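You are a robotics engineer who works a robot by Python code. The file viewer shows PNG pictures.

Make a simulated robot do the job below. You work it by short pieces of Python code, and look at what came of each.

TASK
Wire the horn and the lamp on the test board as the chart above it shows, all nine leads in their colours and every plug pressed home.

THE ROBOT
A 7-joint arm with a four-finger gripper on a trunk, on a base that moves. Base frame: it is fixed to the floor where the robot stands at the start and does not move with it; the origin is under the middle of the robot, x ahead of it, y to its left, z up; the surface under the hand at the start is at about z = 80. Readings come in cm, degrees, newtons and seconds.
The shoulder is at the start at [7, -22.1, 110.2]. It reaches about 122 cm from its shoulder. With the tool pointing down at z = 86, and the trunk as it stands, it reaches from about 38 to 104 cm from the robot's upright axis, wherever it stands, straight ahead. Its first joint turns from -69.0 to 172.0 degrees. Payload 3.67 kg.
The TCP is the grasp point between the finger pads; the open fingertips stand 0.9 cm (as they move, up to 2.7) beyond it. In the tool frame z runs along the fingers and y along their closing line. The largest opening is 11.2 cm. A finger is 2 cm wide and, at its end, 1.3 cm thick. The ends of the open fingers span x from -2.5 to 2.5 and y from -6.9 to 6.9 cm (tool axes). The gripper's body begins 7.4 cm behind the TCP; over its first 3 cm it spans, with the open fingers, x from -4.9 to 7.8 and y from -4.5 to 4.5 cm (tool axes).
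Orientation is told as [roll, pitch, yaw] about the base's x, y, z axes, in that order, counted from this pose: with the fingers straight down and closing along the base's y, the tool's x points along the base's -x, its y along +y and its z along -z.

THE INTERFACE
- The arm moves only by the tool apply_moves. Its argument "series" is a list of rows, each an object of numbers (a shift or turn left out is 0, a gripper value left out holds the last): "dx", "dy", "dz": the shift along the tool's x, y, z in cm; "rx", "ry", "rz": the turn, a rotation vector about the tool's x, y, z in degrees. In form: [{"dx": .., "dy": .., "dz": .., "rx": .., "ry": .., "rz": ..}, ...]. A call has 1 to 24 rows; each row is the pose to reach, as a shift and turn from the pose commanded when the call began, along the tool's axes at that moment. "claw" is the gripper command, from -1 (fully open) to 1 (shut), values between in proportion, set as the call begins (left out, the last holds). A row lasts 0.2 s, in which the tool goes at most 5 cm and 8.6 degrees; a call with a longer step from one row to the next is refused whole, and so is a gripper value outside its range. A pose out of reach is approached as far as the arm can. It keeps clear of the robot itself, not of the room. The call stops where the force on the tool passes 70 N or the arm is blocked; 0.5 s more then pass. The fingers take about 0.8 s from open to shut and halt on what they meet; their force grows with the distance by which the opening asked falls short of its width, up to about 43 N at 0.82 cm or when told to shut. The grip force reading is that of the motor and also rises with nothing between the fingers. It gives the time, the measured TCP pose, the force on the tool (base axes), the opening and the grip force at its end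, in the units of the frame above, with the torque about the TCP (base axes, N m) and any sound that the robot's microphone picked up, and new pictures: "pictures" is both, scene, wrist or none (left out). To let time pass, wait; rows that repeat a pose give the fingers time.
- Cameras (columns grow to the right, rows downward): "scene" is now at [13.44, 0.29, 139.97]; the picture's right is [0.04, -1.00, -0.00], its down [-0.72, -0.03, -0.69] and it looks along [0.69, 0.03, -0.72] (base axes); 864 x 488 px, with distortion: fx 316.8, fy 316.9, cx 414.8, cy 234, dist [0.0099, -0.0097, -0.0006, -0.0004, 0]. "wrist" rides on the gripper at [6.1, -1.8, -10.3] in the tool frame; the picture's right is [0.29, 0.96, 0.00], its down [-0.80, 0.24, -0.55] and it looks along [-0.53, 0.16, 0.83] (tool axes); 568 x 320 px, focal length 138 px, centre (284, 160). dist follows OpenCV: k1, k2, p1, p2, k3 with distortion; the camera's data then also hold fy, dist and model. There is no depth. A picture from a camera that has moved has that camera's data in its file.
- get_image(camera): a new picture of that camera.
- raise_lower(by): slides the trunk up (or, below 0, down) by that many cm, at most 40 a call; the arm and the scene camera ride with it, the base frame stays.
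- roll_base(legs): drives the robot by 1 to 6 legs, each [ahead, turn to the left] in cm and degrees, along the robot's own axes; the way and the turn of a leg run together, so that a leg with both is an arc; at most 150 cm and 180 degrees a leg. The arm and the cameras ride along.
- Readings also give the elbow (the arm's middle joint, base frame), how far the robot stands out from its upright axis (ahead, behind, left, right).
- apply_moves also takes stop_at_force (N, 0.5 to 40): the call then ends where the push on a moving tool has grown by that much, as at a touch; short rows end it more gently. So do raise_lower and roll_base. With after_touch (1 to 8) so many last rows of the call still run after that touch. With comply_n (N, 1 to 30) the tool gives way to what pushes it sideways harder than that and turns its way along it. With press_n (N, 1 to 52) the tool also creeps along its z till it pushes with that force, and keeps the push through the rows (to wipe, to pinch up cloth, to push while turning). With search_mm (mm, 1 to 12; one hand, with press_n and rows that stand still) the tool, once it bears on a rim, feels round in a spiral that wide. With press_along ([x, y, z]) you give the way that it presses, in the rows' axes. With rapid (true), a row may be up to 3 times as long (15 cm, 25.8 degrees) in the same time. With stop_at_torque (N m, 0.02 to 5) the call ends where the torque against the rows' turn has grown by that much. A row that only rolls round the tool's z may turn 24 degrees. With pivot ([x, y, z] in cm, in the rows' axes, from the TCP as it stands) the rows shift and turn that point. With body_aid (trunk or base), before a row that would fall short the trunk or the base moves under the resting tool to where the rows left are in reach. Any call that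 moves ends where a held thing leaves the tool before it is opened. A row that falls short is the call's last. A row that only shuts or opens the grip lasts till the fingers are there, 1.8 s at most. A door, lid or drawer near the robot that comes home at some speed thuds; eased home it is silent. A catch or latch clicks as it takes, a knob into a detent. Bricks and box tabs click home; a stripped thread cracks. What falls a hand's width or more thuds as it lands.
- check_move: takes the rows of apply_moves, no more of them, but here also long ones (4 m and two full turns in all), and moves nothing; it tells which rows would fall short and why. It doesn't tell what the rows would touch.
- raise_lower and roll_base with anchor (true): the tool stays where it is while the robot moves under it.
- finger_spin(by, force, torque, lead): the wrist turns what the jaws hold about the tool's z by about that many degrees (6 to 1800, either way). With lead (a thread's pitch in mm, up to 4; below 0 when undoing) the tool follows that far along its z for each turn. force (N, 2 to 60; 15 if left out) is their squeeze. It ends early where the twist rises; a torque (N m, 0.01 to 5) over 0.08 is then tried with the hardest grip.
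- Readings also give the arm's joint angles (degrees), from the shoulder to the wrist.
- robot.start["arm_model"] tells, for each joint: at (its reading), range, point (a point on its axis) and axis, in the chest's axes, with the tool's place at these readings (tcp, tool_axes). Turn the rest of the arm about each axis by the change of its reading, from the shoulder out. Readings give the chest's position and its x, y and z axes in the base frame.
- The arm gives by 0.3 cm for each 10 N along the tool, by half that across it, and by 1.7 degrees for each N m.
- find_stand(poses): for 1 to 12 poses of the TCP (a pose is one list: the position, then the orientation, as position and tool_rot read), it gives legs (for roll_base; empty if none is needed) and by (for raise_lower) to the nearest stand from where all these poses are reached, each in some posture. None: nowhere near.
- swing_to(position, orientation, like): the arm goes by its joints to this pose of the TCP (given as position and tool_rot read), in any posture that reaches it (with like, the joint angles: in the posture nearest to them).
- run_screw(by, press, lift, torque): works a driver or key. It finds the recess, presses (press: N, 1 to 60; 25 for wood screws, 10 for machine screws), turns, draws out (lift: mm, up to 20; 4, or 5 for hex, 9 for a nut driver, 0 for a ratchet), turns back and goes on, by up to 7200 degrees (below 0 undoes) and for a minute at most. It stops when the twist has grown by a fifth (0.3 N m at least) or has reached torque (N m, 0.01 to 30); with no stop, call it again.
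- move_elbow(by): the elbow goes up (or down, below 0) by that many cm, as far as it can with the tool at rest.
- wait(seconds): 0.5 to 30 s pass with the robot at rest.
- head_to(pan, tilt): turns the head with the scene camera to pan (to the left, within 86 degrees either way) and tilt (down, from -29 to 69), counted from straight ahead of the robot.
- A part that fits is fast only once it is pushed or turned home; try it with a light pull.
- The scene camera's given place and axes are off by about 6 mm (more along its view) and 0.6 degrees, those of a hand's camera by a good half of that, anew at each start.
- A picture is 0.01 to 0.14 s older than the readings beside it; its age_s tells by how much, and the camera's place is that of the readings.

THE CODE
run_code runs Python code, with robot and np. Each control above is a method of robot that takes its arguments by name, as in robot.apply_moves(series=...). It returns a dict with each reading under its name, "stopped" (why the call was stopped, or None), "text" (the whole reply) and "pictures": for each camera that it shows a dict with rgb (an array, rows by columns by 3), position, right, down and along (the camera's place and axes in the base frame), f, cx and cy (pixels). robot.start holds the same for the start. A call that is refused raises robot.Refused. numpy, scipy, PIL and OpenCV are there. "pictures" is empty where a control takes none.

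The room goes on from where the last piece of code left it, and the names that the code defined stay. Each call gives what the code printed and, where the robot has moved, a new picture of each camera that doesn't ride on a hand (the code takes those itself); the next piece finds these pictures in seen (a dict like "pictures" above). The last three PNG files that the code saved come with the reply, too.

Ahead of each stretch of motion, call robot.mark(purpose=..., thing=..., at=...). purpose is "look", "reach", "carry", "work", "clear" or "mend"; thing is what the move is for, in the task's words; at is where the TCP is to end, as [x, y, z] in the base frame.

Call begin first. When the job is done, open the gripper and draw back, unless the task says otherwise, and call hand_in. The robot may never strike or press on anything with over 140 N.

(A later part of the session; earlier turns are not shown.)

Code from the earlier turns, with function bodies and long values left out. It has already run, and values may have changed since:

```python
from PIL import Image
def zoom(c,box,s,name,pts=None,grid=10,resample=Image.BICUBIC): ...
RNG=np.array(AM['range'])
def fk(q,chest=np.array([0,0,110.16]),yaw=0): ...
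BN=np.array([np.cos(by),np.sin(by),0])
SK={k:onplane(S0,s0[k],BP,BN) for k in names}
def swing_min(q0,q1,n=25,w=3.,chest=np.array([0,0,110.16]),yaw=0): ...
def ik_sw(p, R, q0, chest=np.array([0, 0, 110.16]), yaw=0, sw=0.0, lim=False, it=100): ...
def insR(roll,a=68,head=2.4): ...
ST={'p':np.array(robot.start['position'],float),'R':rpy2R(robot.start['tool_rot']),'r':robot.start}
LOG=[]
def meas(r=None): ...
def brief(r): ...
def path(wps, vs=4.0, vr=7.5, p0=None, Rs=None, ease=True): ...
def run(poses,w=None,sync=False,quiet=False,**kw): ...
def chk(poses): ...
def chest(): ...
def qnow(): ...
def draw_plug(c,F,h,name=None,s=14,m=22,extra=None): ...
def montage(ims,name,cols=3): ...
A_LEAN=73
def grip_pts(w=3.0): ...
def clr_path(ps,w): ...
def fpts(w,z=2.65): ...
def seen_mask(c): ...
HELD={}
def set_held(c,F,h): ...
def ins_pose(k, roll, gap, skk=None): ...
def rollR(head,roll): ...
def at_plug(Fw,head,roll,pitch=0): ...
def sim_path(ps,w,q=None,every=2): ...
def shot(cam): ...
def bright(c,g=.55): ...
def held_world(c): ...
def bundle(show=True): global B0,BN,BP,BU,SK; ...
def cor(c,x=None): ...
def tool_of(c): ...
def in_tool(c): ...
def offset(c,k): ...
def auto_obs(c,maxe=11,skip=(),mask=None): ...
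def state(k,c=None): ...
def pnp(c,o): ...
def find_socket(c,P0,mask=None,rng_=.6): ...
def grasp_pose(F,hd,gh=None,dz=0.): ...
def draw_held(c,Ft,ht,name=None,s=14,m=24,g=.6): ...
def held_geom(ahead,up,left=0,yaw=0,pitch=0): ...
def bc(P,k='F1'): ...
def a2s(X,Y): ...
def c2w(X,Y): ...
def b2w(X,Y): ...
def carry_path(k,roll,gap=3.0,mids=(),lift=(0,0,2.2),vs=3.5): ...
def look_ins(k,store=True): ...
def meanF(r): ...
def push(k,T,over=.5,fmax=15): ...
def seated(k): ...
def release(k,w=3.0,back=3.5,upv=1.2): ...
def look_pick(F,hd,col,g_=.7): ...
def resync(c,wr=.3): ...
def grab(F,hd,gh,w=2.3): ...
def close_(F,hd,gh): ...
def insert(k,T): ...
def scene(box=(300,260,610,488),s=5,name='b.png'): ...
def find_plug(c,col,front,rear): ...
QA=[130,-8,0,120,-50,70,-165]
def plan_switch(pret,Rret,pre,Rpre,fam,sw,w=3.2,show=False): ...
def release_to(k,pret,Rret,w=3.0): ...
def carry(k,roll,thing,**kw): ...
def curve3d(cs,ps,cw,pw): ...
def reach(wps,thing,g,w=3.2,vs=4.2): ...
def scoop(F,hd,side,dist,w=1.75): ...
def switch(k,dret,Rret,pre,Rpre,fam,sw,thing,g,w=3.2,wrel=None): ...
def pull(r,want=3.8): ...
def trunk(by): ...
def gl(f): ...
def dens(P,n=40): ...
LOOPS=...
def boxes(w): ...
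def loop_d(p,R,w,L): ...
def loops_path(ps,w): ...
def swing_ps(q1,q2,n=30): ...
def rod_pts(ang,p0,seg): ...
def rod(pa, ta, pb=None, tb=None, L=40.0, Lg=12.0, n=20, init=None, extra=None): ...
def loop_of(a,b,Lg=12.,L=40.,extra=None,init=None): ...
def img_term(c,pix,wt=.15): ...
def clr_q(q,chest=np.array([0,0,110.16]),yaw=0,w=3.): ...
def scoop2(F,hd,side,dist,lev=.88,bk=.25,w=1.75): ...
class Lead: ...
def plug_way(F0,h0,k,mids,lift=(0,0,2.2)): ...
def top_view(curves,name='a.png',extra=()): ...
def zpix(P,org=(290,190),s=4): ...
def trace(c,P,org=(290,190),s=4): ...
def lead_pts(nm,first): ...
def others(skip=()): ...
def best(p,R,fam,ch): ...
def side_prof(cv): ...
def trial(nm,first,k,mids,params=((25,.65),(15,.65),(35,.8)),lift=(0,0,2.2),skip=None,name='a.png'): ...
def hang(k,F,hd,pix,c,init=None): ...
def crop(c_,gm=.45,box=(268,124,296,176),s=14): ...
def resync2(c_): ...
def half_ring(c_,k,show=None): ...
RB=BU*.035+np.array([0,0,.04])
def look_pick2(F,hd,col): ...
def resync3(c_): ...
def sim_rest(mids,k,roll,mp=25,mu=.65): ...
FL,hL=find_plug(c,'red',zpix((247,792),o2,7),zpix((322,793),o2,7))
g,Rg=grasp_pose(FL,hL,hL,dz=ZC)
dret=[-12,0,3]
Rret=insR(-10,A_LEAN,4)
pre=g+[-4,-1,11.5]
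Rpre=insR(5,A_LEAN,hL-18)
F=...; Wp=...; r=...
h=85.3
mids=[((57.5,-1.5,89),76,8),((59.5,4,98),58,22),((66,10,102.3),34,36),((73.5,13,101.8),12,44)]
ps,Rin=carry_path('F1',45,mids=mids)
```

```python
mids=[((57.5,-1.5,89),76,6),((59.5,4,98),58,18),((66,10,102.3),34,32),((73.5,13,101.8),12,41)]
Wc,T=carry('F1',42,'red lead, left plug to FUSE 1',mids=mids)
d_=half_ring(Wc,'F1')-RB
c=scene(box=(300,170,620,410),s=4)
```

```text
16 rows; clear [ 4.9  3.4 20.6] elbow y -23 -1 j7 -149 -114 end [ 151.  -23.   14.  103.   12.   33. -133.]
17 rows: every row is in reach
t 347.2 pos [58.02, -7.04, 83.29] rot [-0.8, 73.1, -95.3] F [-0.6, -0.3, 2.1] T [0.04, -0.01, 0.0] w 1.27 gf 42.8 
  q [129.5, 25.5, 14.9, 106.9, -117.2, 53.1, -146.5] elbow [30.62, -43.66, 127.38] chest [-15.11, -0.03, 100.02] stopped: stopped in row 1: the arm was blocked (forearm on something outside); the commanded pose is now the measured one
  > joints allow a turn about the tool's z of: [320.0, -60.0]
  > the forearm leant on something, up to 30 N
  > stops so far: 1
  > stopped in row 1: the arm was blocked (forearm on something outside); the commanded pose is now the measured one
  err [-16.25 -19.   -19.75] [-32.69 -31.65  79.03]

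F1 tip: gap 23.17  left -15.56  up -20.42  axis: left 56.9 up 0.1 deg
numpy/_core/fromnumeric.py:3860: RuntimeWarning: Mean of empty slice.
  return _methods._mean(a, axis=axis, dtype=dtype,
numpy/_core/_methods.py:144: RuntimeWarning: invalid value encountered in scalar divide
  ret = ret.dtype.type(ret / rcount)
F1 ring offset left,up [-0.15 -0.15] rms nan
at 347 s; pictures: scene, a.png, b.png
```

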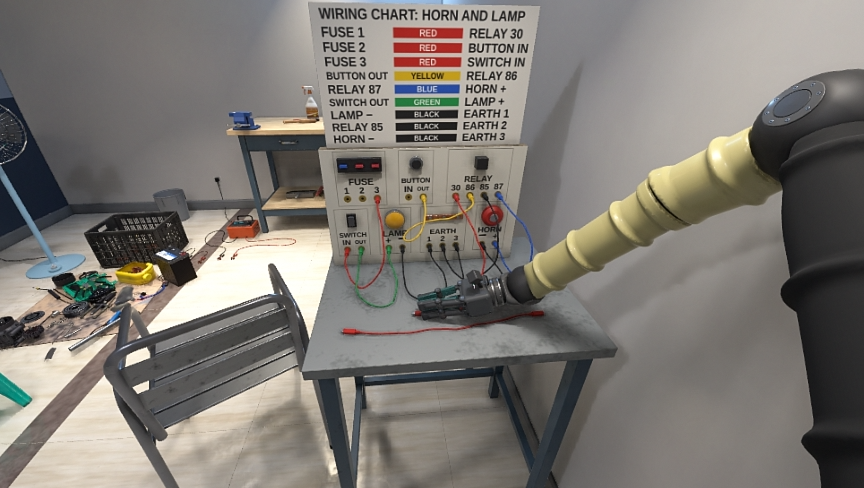

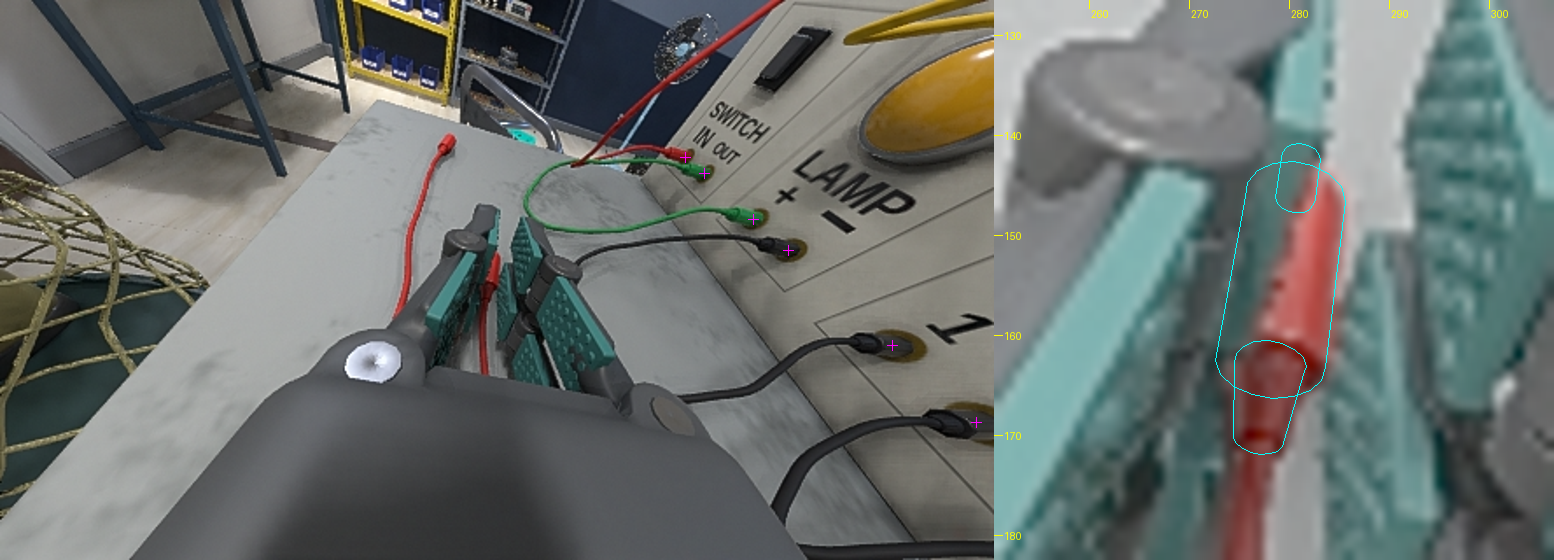

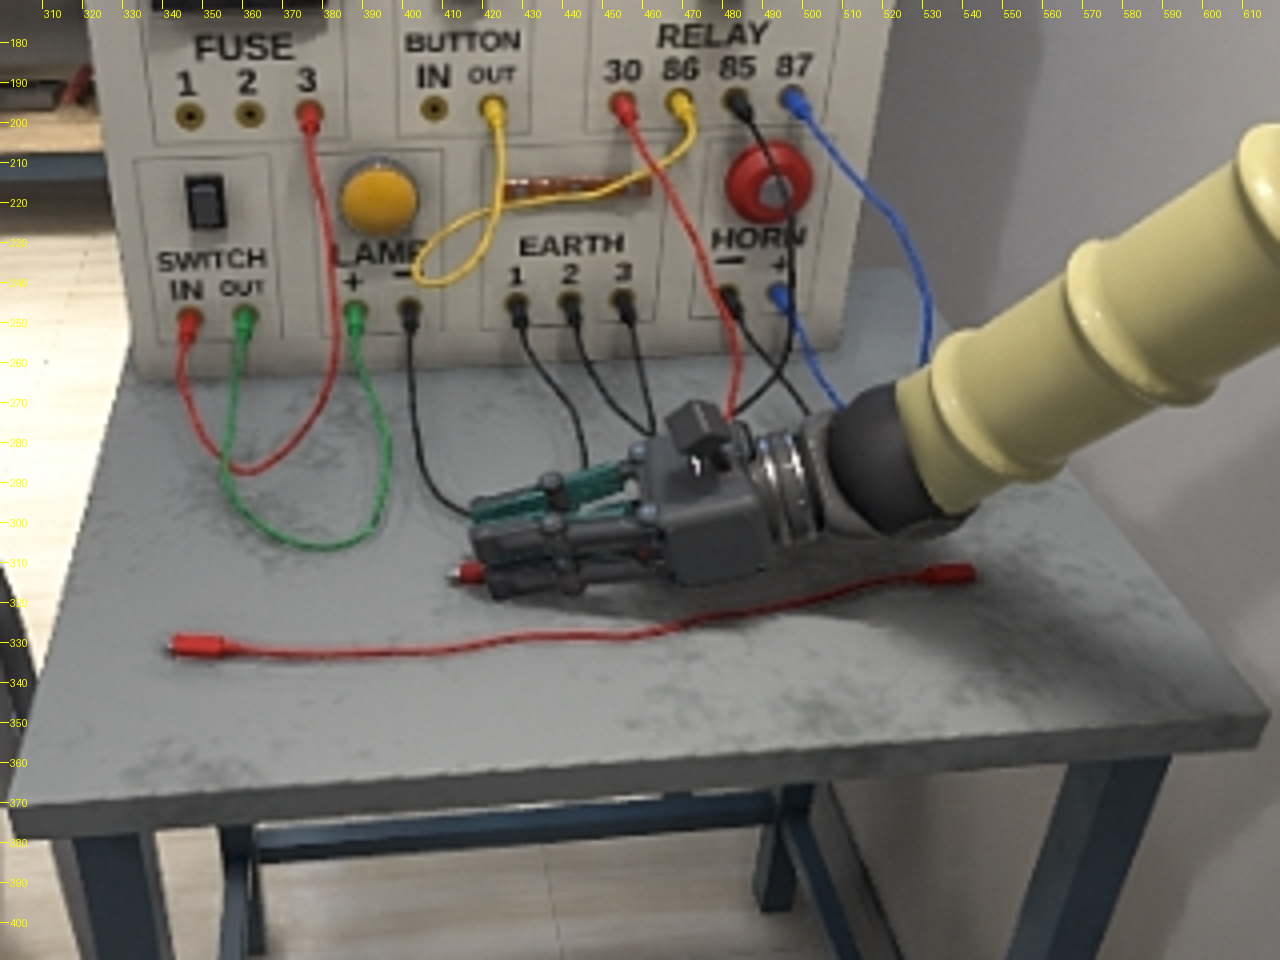

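```python
import inspect
c=robot.get_image(camera='scene'); Image.fromarray(c['pictures']['scene']['rgb']).resize((1728,976),Image.LANCZOS).save('b.png')
cw=shot('wrist'); montage([draw_held(cw,HELD['F'],HELD['h']),zoom(bright(in_tool(cw),.5),(255,130,303,178),14,None)],'a.png',2)
print(ST['r']['text'])
```

```text
time: 347.2
position: [58.02, -7.04, 83.29]
tool_rot: [-0.8, 73.1, -95.3]
contact_force: [-0.6, -0.3, 2.1]
wrist_torque: [0.04, -0.01, 0.0]
gripper_width: 1.27
finger_force: 42.8
joint angles: [129.5, 25.5, 14.9, 106.9, -117.2, 53.1, -146.5]
elbow: [30.62, -43.66, 127.38]
joints allow a turn about the tool's z of: [320.0, -60.0]
the forearm leant on something, up to 30 N
trunk travel left (down, up): [-44.8, 39.2]
robot x, y, heading: [-14.81, 0.17, 0.2]
stands out: [77.8, 28.0, 30.0, 52.5]
chest position: [-15.11, -0.03, 100.02]
chest axes: [[1.0, 0.0009, -0.0003], [-0.0009, 1.0, -0.0002], [0.0003, 0.0002, 1.0]]
head pan, tilt: [-2.9, 28.1]
stops so far: 1
stopped in row 1: the arm was blocked (forearm on something outside); the commanded pose is now the measured one
at 347 s; pictures: b.png, a.png
```

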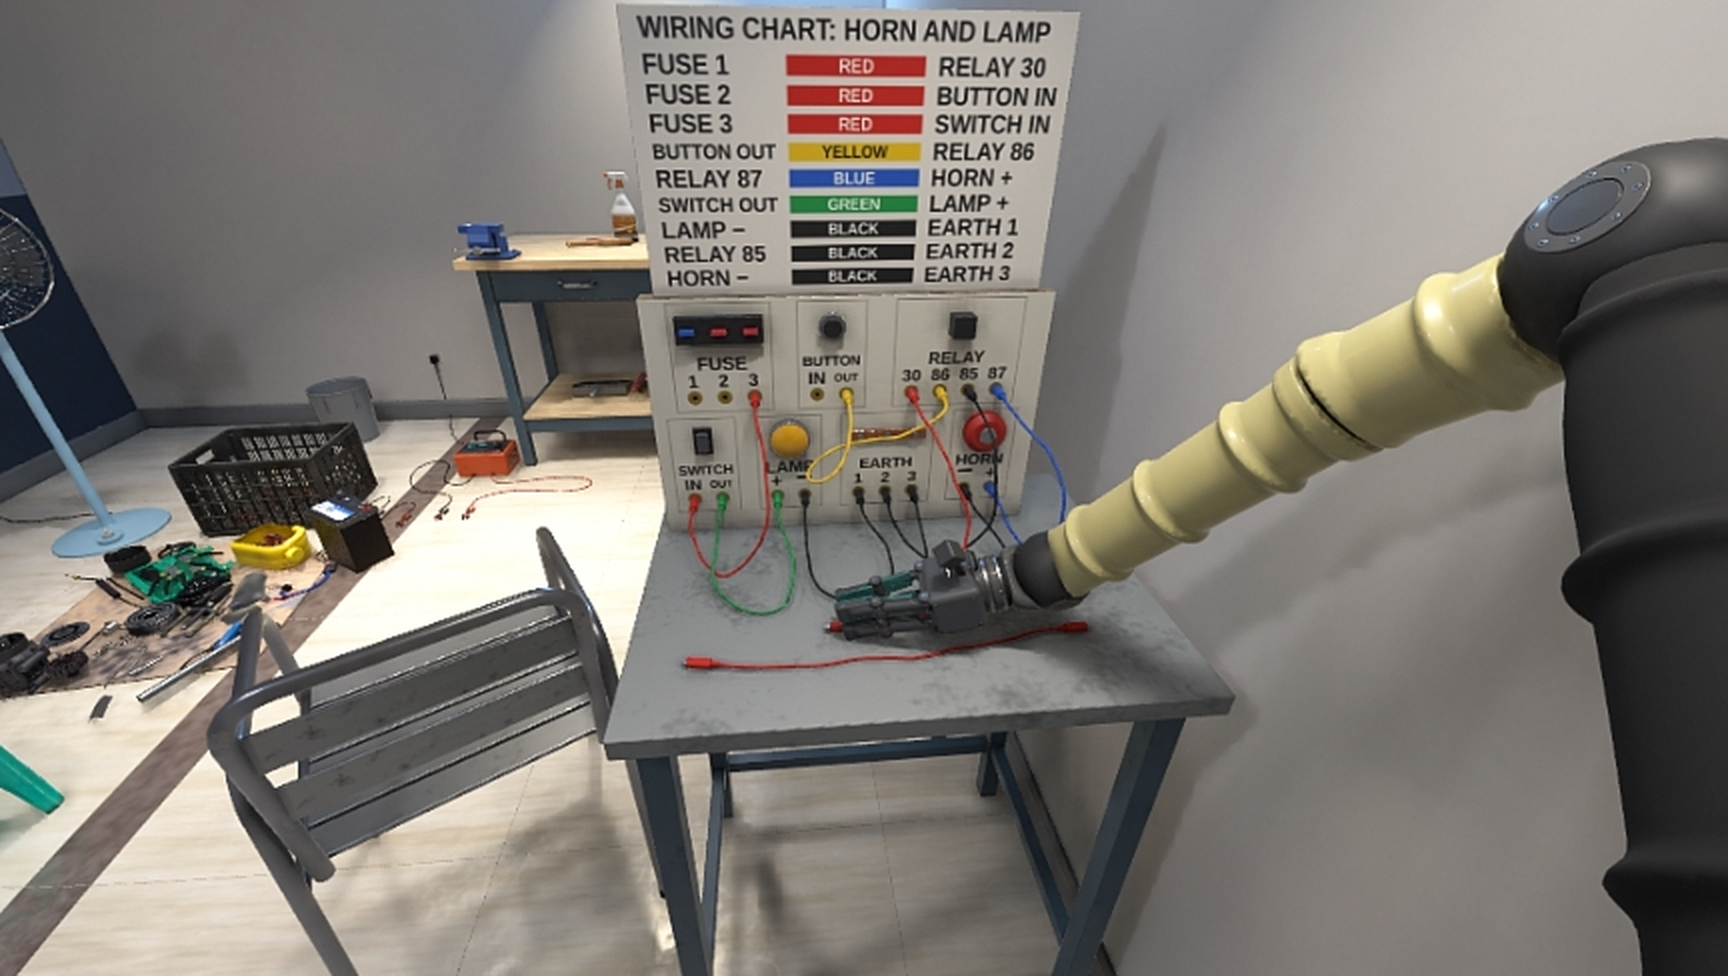

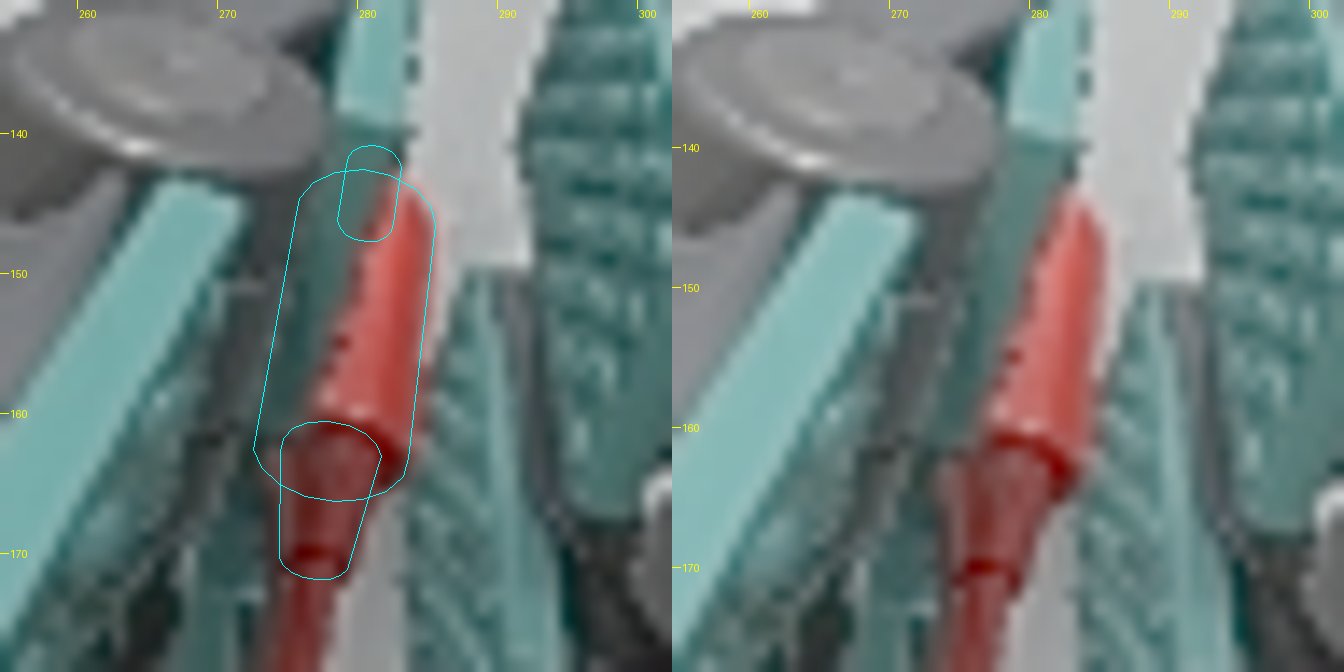

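```python
def swv_q(q,ch=None):
    pts=fk(q,chest() if ch is None else ch)[2]; S,E,W=pts[1],pts[3],pts[5]; u=(W-S)/np.linalg.norm(W-S); r=np.cross(u,[0,0,1.]); r/=np.linalg.norm(r); up=np.cross(r,u)
    return np.degrees(np.arctan2((E-S)@r,(E-S)@up))
def marg(q): 
    m=np.minimum(q-RNG[:,0],RNG[:,1]-q); return round(m.min()),m.argmin()+1
print('now sw',swv_q(qnow()))
for sw in range(-30,45,10):
    q,ok=ik_sw(ST['p'],ST['R'],qnow(),chest(),sw=sw); print(sw,q.round(0),ok,fk(q,chest())[2][3].round(1),marg(q))
for roll in (30,42,55):
    print('roll',roll)
    p_,R_=ins_pose('F1',roll,-.6)
    for sw in range(-30,45,10):
        q0=np.array(QA,float); q0[4]=-2
        q,ok=ik_sw(p_,R_,q0,chest(),sw=sw); print('  ',sw,q.round(0),ok,fk(q,chest())[2][3].round(1),marg(q))
for r in LOG[-14:]: print(r['time'],r['position'],r['joint angles'],r['elbow'])
```

```text
now sw 27.93778934031056
-30 [ 126.  -18.  -24.  107.  -81.  100. -154.] True [ 34.   -7.1 126.8] (5, np.int64(2))
-20 [ 129.  -11.  -16.  107.  -87.   92. -155.] True [ 33.9 -13.1 129.5] (12, np.int64(2))
-10 [ 131.   -4.  -10.  107.  -92.   83. -155.] True [ 33.6 -19.4 131.2] (17, np.int64(7))
0 [ 132.    4.   -4.  107.  -98.   75. -154.] True [ 33.  -26.  131.8] (18, np.int64(7))
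10 [ 132.   12.    3.  107. -104.   67. -152.] True [ 32.3 -32.5 131.2] (20, np.int64(7))
20 [ 131.   19.    9.  107. -111.   59. -150.] True [ 31.5 -38.9 129.5] (22, np.int64(7))
30 [ 129.   27.   17.  107. -119.   51. -145.] True [ 30.5 -44.8 126.8] (27, np.int64(7))
40 [ 126.   34.   24.  107. -129.   45. -139.] True [ 29.4 -50.1 123. ] (33, np.int64(7))
roll 30
   -30 [ 150.  -36.    1.   96.    3.   25. -120.] True [ 16.1   8.4 134.6] (-13, np.int64(2))
   -20 [ 149.  -29.    8.   96.   13.   26. -138.] True [ 18.2   3.3 137.2] (-6, np.int64(2))
   -10 [ 148.  -22.   14.   96.   21.   28. -155.] True [ 20.5  -2.1 138.7] (1, np.int64(2))
   0 [ 146.  -15.   21.   96.   27.   31. -169.] True [ 23.   -7.5 139.2] (3, np.int64(7))
   10 [ 143.   -8.   27.   96.   31.   35. -181.] True [ 25.6 -13.  138.7] (-9, np.int64(7))
   20 [ 139.   -2.   34.   96.   33.   39. -192.] True [ 28.2 -18.2 137.2] (-20, np.int64(7))
   30 [ 135.    4.   41.   96.   34.   43. -202.] True [ 30.9 -23.  134.6] (-30, np.int64(7))
   40 [ 130.    9.   48.   96.   34.   48. -211.] True [ 33.4 -27.3 131.2] (-39, np.int64(7))
roll 42
   -30 [ 149.  -36.    0.   97.   -1.   30. -105.] True [ 16.7   8.1 134.4] (-13, np.int64(2))
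   -20 [ 149.  -28.    7.   97.    6.   30. -121.] True [ 18.7   3.  137. ] (-5, np.int64(2))
   -10 [ 147.  -21.   13.   97.   12.   31. -136.] True [ 21.   -2.5 138.5] (2, np.int64(2))
   0 [ 145.  -14.   20.   97.   18.   33. -150.] True [ 23.4  -8.1 139.1] (9, np.int64(2))
   10 [ 142.   -8.   26.   97.   22.   36. -163.] True [ 26.  -13.6 138.5] (9, np.int64(7))
   20 [ 139.   -1.   33.   97.   25.   39. -174.] True [ 28.5 -18.9 137. ] (-2, np.int64(7))
   30 [ 134.    4.   40.   97.   27.   43. -185.] True [ 31.  -23.9 134.4] (-13, np.int64(7))
   40 [ 129.   10.   47.   97.   28.   46. -195.] True [ 33.4 -28.3 130.9] (-23, np.int64(7))
roll 55
   -30 [148. -35.  -1.  98.  -3.  36. -91.] True [ 17.6   8.  133.9] (-12, np.int64(2))
   -20 [ 147.  -28.    6.   98.    2.   36. -105.] True [ 19.5   2.8 136.5] (-5, np.int64(2))
   -10 [ 146.  -21.   12.   98.    7.   36. -118.] True [ 21.7  -2.8 138.1] (2, np.int64(2))
   0 [ 144.  -14.   19.   98.   11.   37. -131.] True [ 24.1  -8.4 138.6] (9, np.int64(2))
   10 [ 141.   -7.   25.   98.   14.   39. -144.] True [ 26.6 -14.1 138.1] (16, np.int64(2))
   20 [ 138.   -1.   31.   98.   17.   41. -155.] True [ 29.  -19.5 136.5] (17, np.int64(7))
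   30 [ 134.    5.   39.   98.   19.   44. -166.] True [ 31.4 -24.5 133.9] (6, np.int64(7))
   40 [ 129.   11.   46.   98.   20.   46. -177.] True [ 33.7 -29.1 130.4] (-5, np.int64(7))
313.9 [78.97, -27.42, 103.63] [146.9, 21.6, 13.0, 105.1, 13.1, 31.3, 134.3] [21.44, -40.35, 138.86]
317.5 [60.61, -36.95, 84.96] [130.8, -2.9, 4.6, 100.7, 102.6, 79.5, 149.7] [33.52, -19.03, 131.19]
319.0 [60.55, -36.81, 83.2] [129.0, -3.0, 4.5, 99.6, 103.0, 79.7, 150.6] [34.62, -19.35, 129.76]
319.6 [60.57, -36.82, 83.16] [129.0, -2.9, 4.5, 99.6, 103.0, 79.7, 150.5] [34.65, -19.31, 129.72]
322.7 [37.64, -30.43, 102.95] [160.4, -4.0, 14.1, 126.8, 118.2, 88.9, 143.1] [12.62, -17.5, 147.66]
326.8 [75.27, -15.4, 103.58] [146.8, 15.5, 21.4, 110.1, 27.5, 40.4, 125.1] [22.28, -34.57, 140.32]
330.2 [78.48, -15.16, 103.69] [144.8, 13.8, 21.0, 105.1, 29.4, 37.3, 123.9] [23.95, -32.91, 139.75]
331.1 [78.46, -15.17, 103.66] [144.7, 14.1, 21.3, 105.3, 28.6, 38.1, 124.2] [24.5, -33.43, 139.37]
333.6 [66.28, -15.2, 106.59] [155.5, 19.6, 22.1, 121.8, 27.7, 42.5, 125.9] [15.6, -38.4, 143.99]
341.4 [54.03, -8.13, 94.7] [149.0, 1.0, -6.4, 123.0, -81.9, 69.8, -147.3] [21.66, -23.37, 142.52]
342.9 [58.07, -7.17, 85.07] [133.5, 1.6, -5.6, 108.0, -95.2, 77.1, -153.5] [32.16, -23.93, 132.89]
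344.4 [58.14, -7.09, 83.22] [131.6, 1.7, -5.5, 107.1, -95.8, 77.4, -154.6] [33.4, -23.83, 131.73]
344.9 [57.98, -7.03, 83.1] [131.5, 1.7, -5.6, 106.9, -96.3, 77.7, -154.5] [33.33, -24.22, 131.63]
347.2 [58.02, -7.04, 83.29] [129.5, 25.5, 14.9, 106.9, -117.2, 53.1, -146.5] [30.62, -43.66, 127.38]
at 347 s; pictures: none, as the robot has not moved
```

```python
q_prev=np.array([131.5,1.7,-5.6,106.9,-96.3,77.7,-154.5])
ps,Rin=carry_path('F1',42,mids=[((57.5,-1.5,89),76,6),((59.5,4,98),58,18),((66,10,102.3),34,32),((73.5,13,101.8),12,41)])
_=sim_path(ps,1.3,q=q_prev,every=1)
print()
for mids,roll in [([((57.5,-1.5,89),76,12),((59.5,4,98),58,36),((66,10,102.3),34,54),((73.5,13,101.8),12,56)],55)]:
    ps,Rin=carry_path('F1',roll,mids=mids)
    _=sim_path(ps,1.3,q=q_prev,every=1)
# earlier family-A calls on the left side
for i,r in enumerate(LOG):
    if r['position'][1]>2 and r['position'][0]>72: print(i,r['time'],r['position'],r['tool_rot'],r['joint angles'],r['elbow'],r['chest position'])
```

```text
0 [58.  -7.  85.1] [ 133.    1.   -6.  107.  -97.   78. -153.] True grip [ 1.8 19.2 31.9] arm [ 6.4 18.2 19.8] elb [ 32. -24. 133.]
1 [57.5 -6.4 88.4] [ 137.    1.   -5.  111.  -93.   76. -149.] True grip [ 4.9 19.6 32.3] arm [ 9.6 19.8 20.6] elb [ 30. -23. 136.]
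2 [56.8 -5.2 91.4] [ 142.   -0.   -5.  114.  -89.   74. -145.] True grip [ 7.9 19.2 33.4] arm [12.7 22.1 22.1] elb [ 27. -22. 139.]
3 [57.  -3.7 94.5] [ 145.   -1.   -3.  116.  -84.   71. -139.] True grip [10.8 18.5 34.8] arm [15.5 24.  23.3] elb [ 24. -21. 141.]
4 [57.4 -2.  97.3] [ 149.   -3.   -1.  118.  -79.   68. -134.] True grip [13.6 18.  36.6] arm [18.3 24.6 23.3] elb [ 22. -20. 143.]
5 [58.  -0.  99.9] [ 152.   -4.    1.  119.  -74.   64. -128.] True grip [16.1 17.6 38.8] arm [20.8 25.2 23.3] elb [ 19. -18. 144.]
6 [ 58.8   1.8 101.5] [ 154.   -6.    3.  119.  -67.   60. -124.] True grip [17.7 17.2 41. ] arm [22.2 26.2 23.3] elb [ 18. -17. 145.]
7 [ 60.1   3.5 102.9] [ 155.   -7.    5.  119.  -59.   57. -121.] True grip [19.  16.4 43. ] arm [23.3 27.  23.3] elb [ 17. -15. 145.]
8 [ 61.8   5.2 103.9] [ 156.   -9.    7.  118.  -52.   52. -118.] True grip [20.  14.4 44.9] arm [24.2 27.4 23.3] elb [ 16. -14. 145.]
9 [ 63.5   6.7 104.4] [ 156.  -11.    9.  117.  -44.   48. -116.] True grip [20.5 12.7 46.9] arm [24.7 26.7 23.3] elb [ 16. -12. 145.]
10 [ 65.3   8.  104.3] [ 156.  -14.   10.  115.  -34.   46. -116.] True grip [20.4 11.2 48.8] arm [24.3 26.2 23.3] elb [ 15.  -9. 145.]
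11 [ 67.4   9.2 104.1] [ 156.  -18.   11.  113.  -24.   43. -115.] True grip [20.2  9.5 50.7] arm [23.9 25.6 23.3] elb [ 15.  -5. 143.]
12 [ 69.5  10.3 103.8] [ 155.  -22.   10.  110.  -14.   40. -114.] True grip [19.9  7.6 52.6] arm [23.5 24.5 23.3] elb [ 15.  -2. 142.]
13 [ 71.3  11.4 103.3] [ 154.  -23.   13.  107.    0.   36. -123.] True grip [19.5  6.  54.5] arm [23.  23.3 23.3] elb [ 16.  -1. 141.]
14 [ 73.1  11.9 103. ] [ 152.  -23.   14.  104.   12.   34. -133.] True grip [19.2  4.6 55.8] arm [22.7 22.1 23.3] elb [ 17.  -1. 140.]
15 [ 74.3  12.  103. ] [ 151.  -23.   14.  103.   12.   33. -133.] True grip [19.2  3.4 55.9] arm [22.7 20.9 23.3] elb [ 18.  -1. 140.]

0 [58.  -7.  85.2] [ 133.    1.   -6.  107.  -97.   78. -153.] True grip [ 1.8 19.2 31.9] arm [ 6.4 18.2 19.8] elb [ 32. -24. 133.]
1 [57.6 -6.5 88.2] [ 137.    1.   -6.  110.  -94.   77. -146.] True grip [ 4.7 19.4 32.2] arm [ 9.4 19.3 20.4] elb [ 30. -23. 136.]
2 [57.1 -5.4 91. ] [ 140.   -0.   -5.  112.  -91.   75. -139.] True grip [ 7.3 19.  33.2] arm [12.1 20.9 21.7] elb [ 28. -22. 138.]
3 [57.2 -4.3 93.5] [ 143.   -1.   -4.  114.  -88.   74. -132.] True grip [ 9.7 18.3 34.2] arm [14.2 22.1 22.9] elb [ 26. -22. 139.]
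4 [57.5 -3.  95.8] [ 146.   -1.   -3.  115.  -85.   72. -125.] True grip [12.  17.7 35.5] arm [16.2 23.3 23.3] elb [ 24. -21. 141.]
5 [58.  -1.7 97.9] [ 148.   -2.   -1.  116.  -81.   70. -117.] True grip [14.  17.1 37. ] arm [18.1 23.3 23.3] elb [ 23. -21. 142.]
6 [58.6 -0.3 99.6] [ 149.   -2.    0.  116.  -78.   68. -110.] True grip [15.7 16.6 38.5] arm [19.7 23.4 23.3] elb [ 21. -20. 143.]
7 [ 59.3   1.2 100.9] [ 151.   -3.    2.  117.  -72.   65. -106.] True grip [17.1 16.1 39.9] arm [20.5 24.2 23.3] elb [ 20. -19. 144.]
8 [ 60.5   2.7 102.2] [ 152.   -4.    5.  117.  -65.   62. -103.] True grip [18.3 15.5 41.5] arm [21.3 24.9 23.3] elb [ 19. -18. 144.]
9 [ 61.9   4.3 103.2] [ 153.   -5.    7.  117.  -57.   58. -101.] True grip [19.2 14.7 43.2] arm [22.  25.6 23.3] elb [ 19. -17. 144.]
10 [ 63.4   5.8 103.7] [153.  -6.   9. 116. -50.  55. -98.] True grip [19.6 13.4 44.5] arm [22.3 25.9 23.3] elb [ 19. -16. 144.]
11 [ 65.2   7.2 103.7] [153.  -9.  10. 115. -39.  52. -99.] True grip [19.5 11.6 46.1] arm [22.3 25.5 23.3] elb [ 18. -13. 144.]
12 [ 67.3   8.5 103.5] [ 153.  -14.   11.  114.  -28.   49. -101.] True grip [19.3  9.4 48. ] arm [22.  25.  23.3] elb [ 18.  -9. 143.]
13 [ 69.5   9.8 103.3] [ 153.  -19.   11.  111.  -17.   46. -102.] True grip [19.1  7.5 50. ] arm [21.7 24.5 23.3] elb [ 18.  -5. 142.]
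14 [ 71.4  11.  102.9] [ 152.  -23.   11.  108.   -4.   42. -106.] True grip [18.7  6.2 52.2] arm [21.4 23.4 23.3] elb [ 17.  -1. 140.]
15 [ 73.1  11.6 102.6] [ 151.  -23.   13.  105.    7.   39. -116.] True grip [18.5  4.6 53.7] arm [21.1 22.2 23.3] elb [ 18.  -1. 140.]
16 [ 74.3  11.6 102.6] [ 150.  -23.   13.  104.    7.   38. -116.] True grip [18.4  3.4 53.7] arm [21.1 21.  23.3] elb [ 19.  -1. 139.]
2 9.8 [75.56, 3.16, 84.8] [-0.4, 73.1, -108.3] [124.1, -3.4, 3.2, 107.4, -73.2, 66.8, -163.5] [51.71, -19.09, 136.23] [-0.02, 0.03, 110.16]
3 11.3 [75.95, 3.38, 83.47] [-0.6, 73.1, -108.4] [122.5, -3.1, 3.5, 106.4, -73.2, 66.6, -164.3] [52.81, -19.19, 135.01] [-0.03, 0.03, 110.16]
4 12.5 [75.93, 3.37, 83.45] [-0.7, 73.2, -108.7] [122.4, -3.1, 3.5, 106.5, -73.1, 66.6, -164.3] [52.81, -19.19, 135.01] [-0.03, 0.04, 110.16]
5 14.3 [76.29, 3.21, 83.42] [-1.3, 73.4, -109.1] [122.2, -3.0, 3.4, 106.0, -73.4, 66.8, -163.8] [52.98, -19.29, 134.84] [-0.05, 0.03, 110.16]
6 14.9 [76.26, 3.22, 83.43] [0.3, 73.4, -107.9] [122.3, -3.1, 3.3, 106.1, -73.3, 66.7, -164.3] [53.11, -19.26, 134.7] [-0.05, 0.03, 110.16]
7 18.2 [74.0, 13.55, 87.54] [-67.2, 50.1, 118.9] [127.1, -13.9, 30.4, 117.4, 22.3, 71.6, -161.7] [48.95, -7.79, 137.78] [-0.02, 0.08, 110.13]
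8 21.4 [76.45, 13.61, 87.66] [-67.1, 50.0, 119.2] [126.7, -13.6, 29.4, 114.6, 21.5, 68.9, -162.2] [49.12, -7.97, 137.41] [-0.04, 0.1, 110.02]
9 23.8 [77.12, 13.62, 87.64] [-66.5, 50.0, 119.9] [126.7, -13.5, 29.0, 113.9, 21.2, 67.6, -162.2] [49.22, -8.22, 137.47] [-0.03, -0.02, 110.14]
10 24.4 [77.13, 13.64, 87.67] [-66.1, 49.9, 120.1] [126.9, -13.5, 29.0, 113.9, 21.4, 67.2, -162.4] [48.85, -8.28, 137.48] [-0.07, -0.02, 110.14]
11 25.3 [77.11, 13.66, 87.65] [-66.5, 50.1, 119.6] [126.8, -13.8, 29.0, 113.9, 21.7, 67.8, -162.2] [49.04, -7.96, 137.36] [0.01, -0.02, 110.15]
12 26.0 [77.08, 13.66, 87.62] [-67.2, 50.1, 119.0] [126.8, -13.9, 29.0, 113.9, 21.7, 68.3, -161.9] [48.94, -7.76, 137.6] [0.03, -0.01, 110.05]
20 47.2 [74.32, 5.81, 103.72] [16.9, 72.5, -161.2] [142.7, -1.1, 36.4, 123.7, 37.4, 64.1, 142.6] [40.95, -19.13, 149.95] [0.09, -0.04, 110.21]
21 50.5 [77.41, 5.76, 103.91] [16.5, 72.0, -161.9] [141.5, -0.9, 35.2, 119.7, 37.4, 60.9, 140.6] [41.76, -19.11, 148.88] [-0.16, -0.02, 110.02]
22 51.4 [77.37, 5.75, 103.87] [17.0, 72.7, -161.4] [141.3, -0.8, 35.3, 120.1, 36.6, 61.9, 141.2] [41.97, -19.5, 148.52] [0.0, 0.07, 110.01]
23 52.9 [74.18, 5.79, 104.91] [16.4, 72.2, -161.9] [144.1, -0.6, 36.8, 124.0, 38.6, 62.9, 141.7] [39.77, -19.44, 150.63] [0.06, -0.03, 110.12]
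101 234.7 [74.5, 3.22, 87.94] [-3.6, 72.9, 179.0] [130.9, 0.9, 29.3, 105.8, 27.0, 53.7, 146.5] [33.6, -21.33, 131.66] [-15.13, 0.04, 100.1]
102 237.6 [77.52, 3.07, 88.26] [-3.8, 72.4, 179.0] [129.1, 1.1, 29.2, 101.2, 27.5, 50.5, 144.5] [34.34, -21.09, 130.46] [-15.11, 0.01, 100.01]
103 238.5 [77.48, 3.07, 88.21] [-3.8, 73.2, 178.9] [129.3, 0.8, 28.9, 101.5, 26.8, 51.2, 145.3] [34.43, -21.23, 130.68] [-15.01, -0.03, 100.03]
104 239.1 [77.3, 3.16, 88.16] [-3.7, 72.7, 179.0] [129.4, 0.9, 28.9, 101.7, 27.2, 50.9, 145.1] [34.21, -21.1, 130.62] [-15.04, -0.03, 100.03]
115 266.4 [74.64, 9.35, 87.69] [-70.8, 47.1, 117.9] [133.8, -12.1, 20.1, 103.9, 13.2, 49.7, -151.8] [30.79, -10.24, 132.69] [-15.0, -0.02, 100.01]
116 268.9 [76.47, 9.41, 87.44] [-70.0, 47.0, 118.9] [132.4, -12.0, 19.4, 100.9, 12.5, 47.4, -151.9] [31.61, -10.4, 131.49] [-15.03, -0.01, 100.1]
117 271.4 [77.32, 9.38, 87.76] [-70.1, 47.1, 118.8] [132.1, -12.3, 18.7, 99.6, 12.4, 46.4, -151.5] [31.69, -9.73, 131.36] [-15.06, -0.03, 100.07]
118 272.3 [77.28, 9.4, 87.72] [-70.9, 47.3, 117.6] [131.9, -12.2, 19.1, 99.8, 13.0, 47.5, -152.2] [31.76, -10.07, 131.58] [-15.16, -0.06, 100.08]
119 273.0 [77.18, 9.34, 87.63] [-70.9, 47.3, 117.6] [132.1, -12.1, 19.2, 100.1, 13.0, 47.7, -152.2] [31.94, -9.93, 131.62] [-15.18, -0.06, 100.08]
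at 347 s; pictures: none, as the robot has not moved
```

```python
for sw in (10,15):
    q_,ok=ik_sw(ST['p'],ST['R'],qnow(),chest(),sw=sw); print('sw',sw,fk(q_,chest())[2][3].round(1), 'model now',fk(qnow(),chest())[2][3].round(1))
    mids=[((57.5,-1.5,89),76,8),((59.5,4,98),58,24),((66,10,102.3),34,40),((73.5,13,101.8),12,47)]
    ps,Rin=carry_path('F1',48,mids=mids)
    _=sim_path(ps+[ins_pose('F1',48,-.6)],1.3,q=q_,every=2)
```

```text
sw 10 [ 32.3 -32.5 131.2] model now [ 30.7 -43.7 127.4]
0 [58.  -7.  85.2] [ 134.   12.    3.  107. -104.   67. -151.] True grip [ 1.8 19.2 31.9] arm [ 6.4 18.2 13.1] elb [ 31. -32. 133.]
2 [56.9 -5.1 91.5] [ 142.   10.    3.  114.  -96.   62. -141.] True grip [ 7.9 19.1 33.4] arm [12.7 21.8 14.1] elb [ 26. -31. 138.]
4 [57.6 -1.9 97.4] [ 148.    9.    6.  117.  -86.   57. -130.] True grip [13.6 17.7 36.6] arm [18.2 24.1 15.8] elb [ 22. -30. 142.]
6 [ 59.    1.5 101.3] [ 152.    7.   10.  119.  -73.   51. -123.] True grip [17.4 16.8 40.6] arm [21.7 25.4 18.1] elb [ 20. -27. 144.]
8 [ 61.8   4.8 103.7] [ 153.    3.   14.  118.  -55.   45. -121.] True grip [19.8 14.6 44.2] arm [23.5 26.8 21.3] elb [ 19. -24. 145.]
10 [ 65.2   7.7 104.1] [ 153.   -4.   16.  116.  -34.   43. -120.] True grip [20.3 11.5 48. ] arm [23.7 25.9 23.3] elb [ 19. -18. 145.]
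12 [ 69.5  10.1 103.6] [ 152.  -14.   16.  111.  -12.   41. -121.] True grip [19.8  7.5 51.5] arm [22.8 24.5 23.3] elb [ 18.  -9. 143.]
14 [ 73.1  11.7 102.9] [ 151.  -23.   14.  105.   10.   36. -124.] True grip [19.   4.6 54.8] arm [22.  22.1 23.3] elb [ 18.  -1. 140.]
16 [ 77.9  11.9 102.9] [ 147.  -22.   12.   98.    8.   33. -125.] True grip [19.  -0.2 55. ] arm [22.  17.4 23.3] elb [ 21.  -2. 138.]
sw 15 [ 31.9 -35.7 130.5] model now [ 30.7 -43.7 127.4]
0 [58.  -7.  85.2] [ 133.   15.    6.  107. -108.   63. -150.] True grip [ 1.8 19.2 31.9] arm [ 6.4 18.2  9.9] elb [ 31. -36. 132.]
2 [56.9 -5.1 91.5] [ 141.   15.    7.  114.  -99.   58. -141.] True grip [ 7.9 19.1 33.4] arm [12.7 21.8 10.6] elb [ 26. -35. 137.]
4 [57.6 -1.9 97.4] [ 147.   13.   10.  117.  -88.   52. -131.] True grip [13.6 17.7 36.6] arm [18.2 24.1 12.1] elb [ 22. -33. 141.]
6 [ 59.    1.5 101.3] [ 151.   11.   14.  119.  -74.   46. -125.] True grip [17.4 16.8 40.6] arm [21.7 25.4 14.2] elb [ 20. -31. 143.]
8 [ 61.8   4.8 103.7] [ 152.    7.   17.  118.  -54.   41. -124.] True grip [19.8 14.6 44.2] arm [23.5 26.8 17.9] elb [ 19. -28. 144.]
10 [ 65.2   7.7 104.1] [ 152.   -1.   19.  116.  -33.   41. -125.] True grip [20.3 11.5 48. ] arm [23.7 25.9 23.3] elb [ 19. -20. 144.]
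12 [ 69.5  10.1 103.6] [ 152.  -11.   18.  111.  -10.   40. -125.] True grip [19.8  7.5 51.5] arm [22.8 24.5 23.3] elb [ 19. -11. 143.]
14 [ 73.1  11.7 102.9] [ 151.  -23.   14.  105.   10.   36. -125.] True grip [19.   4.6 54.8] arm [22.  22.1 23.3] elb [ 18.  -1. 140.]
16 [ 77.9  11.9 102.9] [ 147.  -22.   12.   98.    9.   33. -126.] True grip [19.  -0.2 55. ] arm [22.  17.4 23.3] elb [ 21.  -2. 138.]
at 347 s; pictures: none, as the robot has not moved
```

```python
robot.mark(purpose='mend',thing='elbow clear of the wall',at=meas()[0].tolist())
r=robot.move_elbow(by=4.0); ST['r']=r; LOG.append(r); brief(r); print(swv_q(qnow()), ST['p'])
mids=[((57.5,-1.5,89),76,8),((59.5,4,98),58,24)]
wps=[(ST['p']+np.array([0,0,2.2]),ST['R'])]+[at_plug(*m) for m in mids]+[at_plug((62.5,7,101),47,32)]
ps1=path(wps,vs=3.5,vr=7.5); q1=sim_path(ps1,1.3,every=2); chk(ps1)
pin_,Rin=ins_pose('F1',50,3.0)
q0=np.array(QA,float); q0[4]=-2
q2,ok=ik_sw(pin_,Rin,q0,chest(),sw=8); print(q2.round(0),marg(q2))
for t in np.linspace(0,1,9):
    q=q1*(1-t)+q2*t; P,R_,pts,_=fk(q,chest()); F_=P+R_@HELD['F']; h_=R_@HELD['h']; g,a=clr_q(q,chest(),0,1.3)
    print(F_.round(1),h_.round(2),g.round(1),a.round(1),pts[3].round(0))
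```

```text
t 348.3 pos [58.03, -7.06, 83.3] rot [-0.7, 73.1, -95.3] F [0.4, -0.5, -0.2] T [-0.03, 0.04, 0.01] w 1.27 gf 43.0 
  q [131.8, 12.8, 3.6, 106.9, -105.0, 65.9, -152.2] elbow [32.34, -33.5, 131.0] chest [-14.97, 0.06, 99.99] stopped: None
  > the forearm leant on something, up to 8 N
  > stops so far: 1
11.31056628724576 [58.02 -7.04 83.29]
0 [58.  -7.  85.2] [ 134.   13.    3.  107. -105.   66. -151.] True grip [ 1.8 19.2 31.9] arm [ 6.4 18.2 12.3] elb [ 31. -33. 132.]
2 [56.9 -5.1 91.5] [ 142.   12.    4.  114.  -97.   61. -141.] True grip [ 7.9 19.1 33.4] arm [12.7 21.8 13.2] elb [ 26. -32. 138.]
4 [57.6 -1.9 97.3] [ 148.   10.    7.  117.  -86.   56. -131.] True grip [13.5 17.7 36.7] arm [18.  24.2 14.9] elb [ 22. -31. 141.]
6 [ 59.1   1.5 101.5] [ 152.    8.   11.  118.  -74.   49. -122.] True grip [17.6 16.8 40.6] arm [22.  25.2 17.2] elb [ 20. -28. 144.]
8 [ 60.9   3.4 103.1] [ 152.    6.   13.  118.  -65.   46. -120.] True grip [19.2 15.7 42.6] arm [23.4 25.6 19. ] elb [ 19. -27. 144.]
9 rows: every row is in reach
[ 145.   -8.   25.  103.   17.   40. -148.] (15, np.int64(2))
[ 62.5   7.  101. ] [ 0.68  0.73 -0.  ] [19.2 15.7 42.6] [23.4 25.6 19. ] [ 19. -27. 144.]
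[ 65.6   8.1 102.2] [0.75 0.66 0.04] [20.2 12.7 44. ] [23.4 25.3 20.6] [ 20. -25. 144.]
[ 68.4   9.1 103.1] [0.81 0.58 0.07] [21.  10.1 45.5] [23.4 24.2 22.3] [ 21. -23. 144.]
[ 70.9   9.9 103.7] [0.87 0.49 0.09] [21.3  8.  47.1] [23.3 23.2 23.4] [ 21. -21. 143.]
[ 73.1  10.7 104. ] [0.91 0.4  0.1 ] [21.2  6.5 48.6] [23.1 22.5 23.4] [ 22. -20. 143.]
[ 74.9  11.4 103.9] [0.95 0.31 0.1 ] [21.   4.9 49.9] [22.8 22.1 23.4] [ 23. -18. 142.]
[ 76.3  12.1 103.4] [0.97 0.22 0.08] [20.5  3.9 51.3] [22.5 21.8 23.4] [ 23. -16. 141.]
[ 77.3  12.9 102.5] [0.99 0.13 0.05] [19.8  3.8 52.9] [22.2 21.2 23.4] [ 24. -15. 141.]
[ 77.9  13.7 101.2] [ 1.    0.04 -0.  ] [18.8  3.4 54.5] [21.8 21.  23.4] [ 24. -13. 140.]
at 348 s; pictures: scene
```

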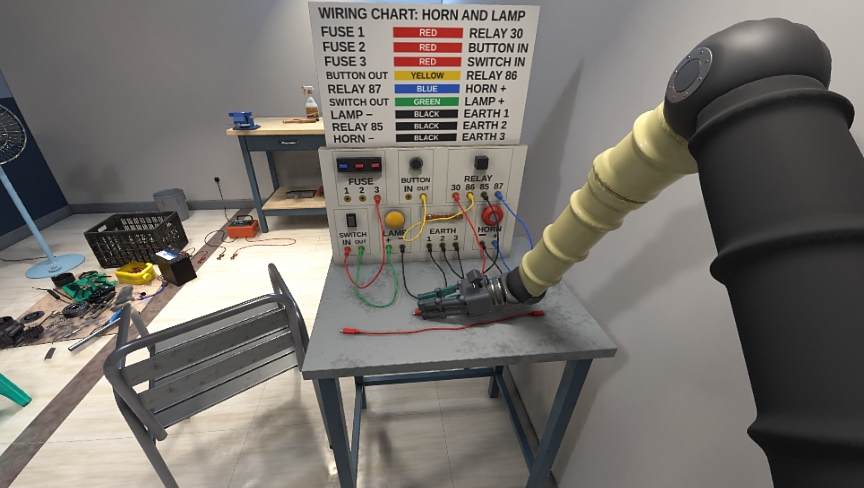

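```python
robot.mark(purpose='carry',thing='red lead, second plug to FUSE 1',at=pin_.tolist())
r=run(ps1)
cw=shot('wrist'); montage([draw_held(cw,HELD['F'],HELD['h']),zoom(bright(in_tool(cw),.5),(255,130,303,178),14,None)],'a.png',2)
scene()
q1=qnow(); print(swing_min(q1,q2,20,1.3,chest()))
for t in np.linspace(0,1,6):
    q=q1*(1-t)+q2*t; P,R_,pts,_=fk(q,chest()); F_=P+R_@HELD['F']; h_=R_@HELD['h']; print(F_.round(1),h_.round(2),pts[3].round(0))
```

```text
t 350.7 pos [60.85, 3.37, 103.04] rot [-65.1, 54.4, 167.1] F [0.0, 0.2, 0.0] T [0.0, 0.02, 0.03] w 1.27 gf 42.9 
  q [152.5, 5.6, 13.2, 117.7, -64.5, 46.0, -119.8] elbow [19.01, -26.38, 144.38] chest [-14.97, 0.01, 100.0] stopped: None
  > joints allow a turn about the tool's z of: [360.0, -60.0]
  > stops so far: 1
  err [-0.06 -0.04 -0.04] [ 0.05 -0.22  0.26]
[18.83  3.45 19.15]
[ 62.5   7.  101. ] [0.68 0.73 0.  ] [ 19. -26. 144.]
[ 67.3   8.7 102.8] [0.79 0.61 0.06] [ 20. -24. 144.]
[ 71.4  10.1 103.8] [0.87 0.47 0.1 ] [ 21. -21. 143.]
[ 74.5  11.2 103.9] [0.94 0.33 0.1 ] [ 22. -18. 142.]
[ 76.7  12.3 103.1] [0.98 0.18 0.07] [ 23. -16. 141.]
[ 77.9  13.7 101.2] [ 1.    0.04 -0.  ] [ 24. -13. 140.]
at 351 s; pictures: scene, a.png, b.png
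```

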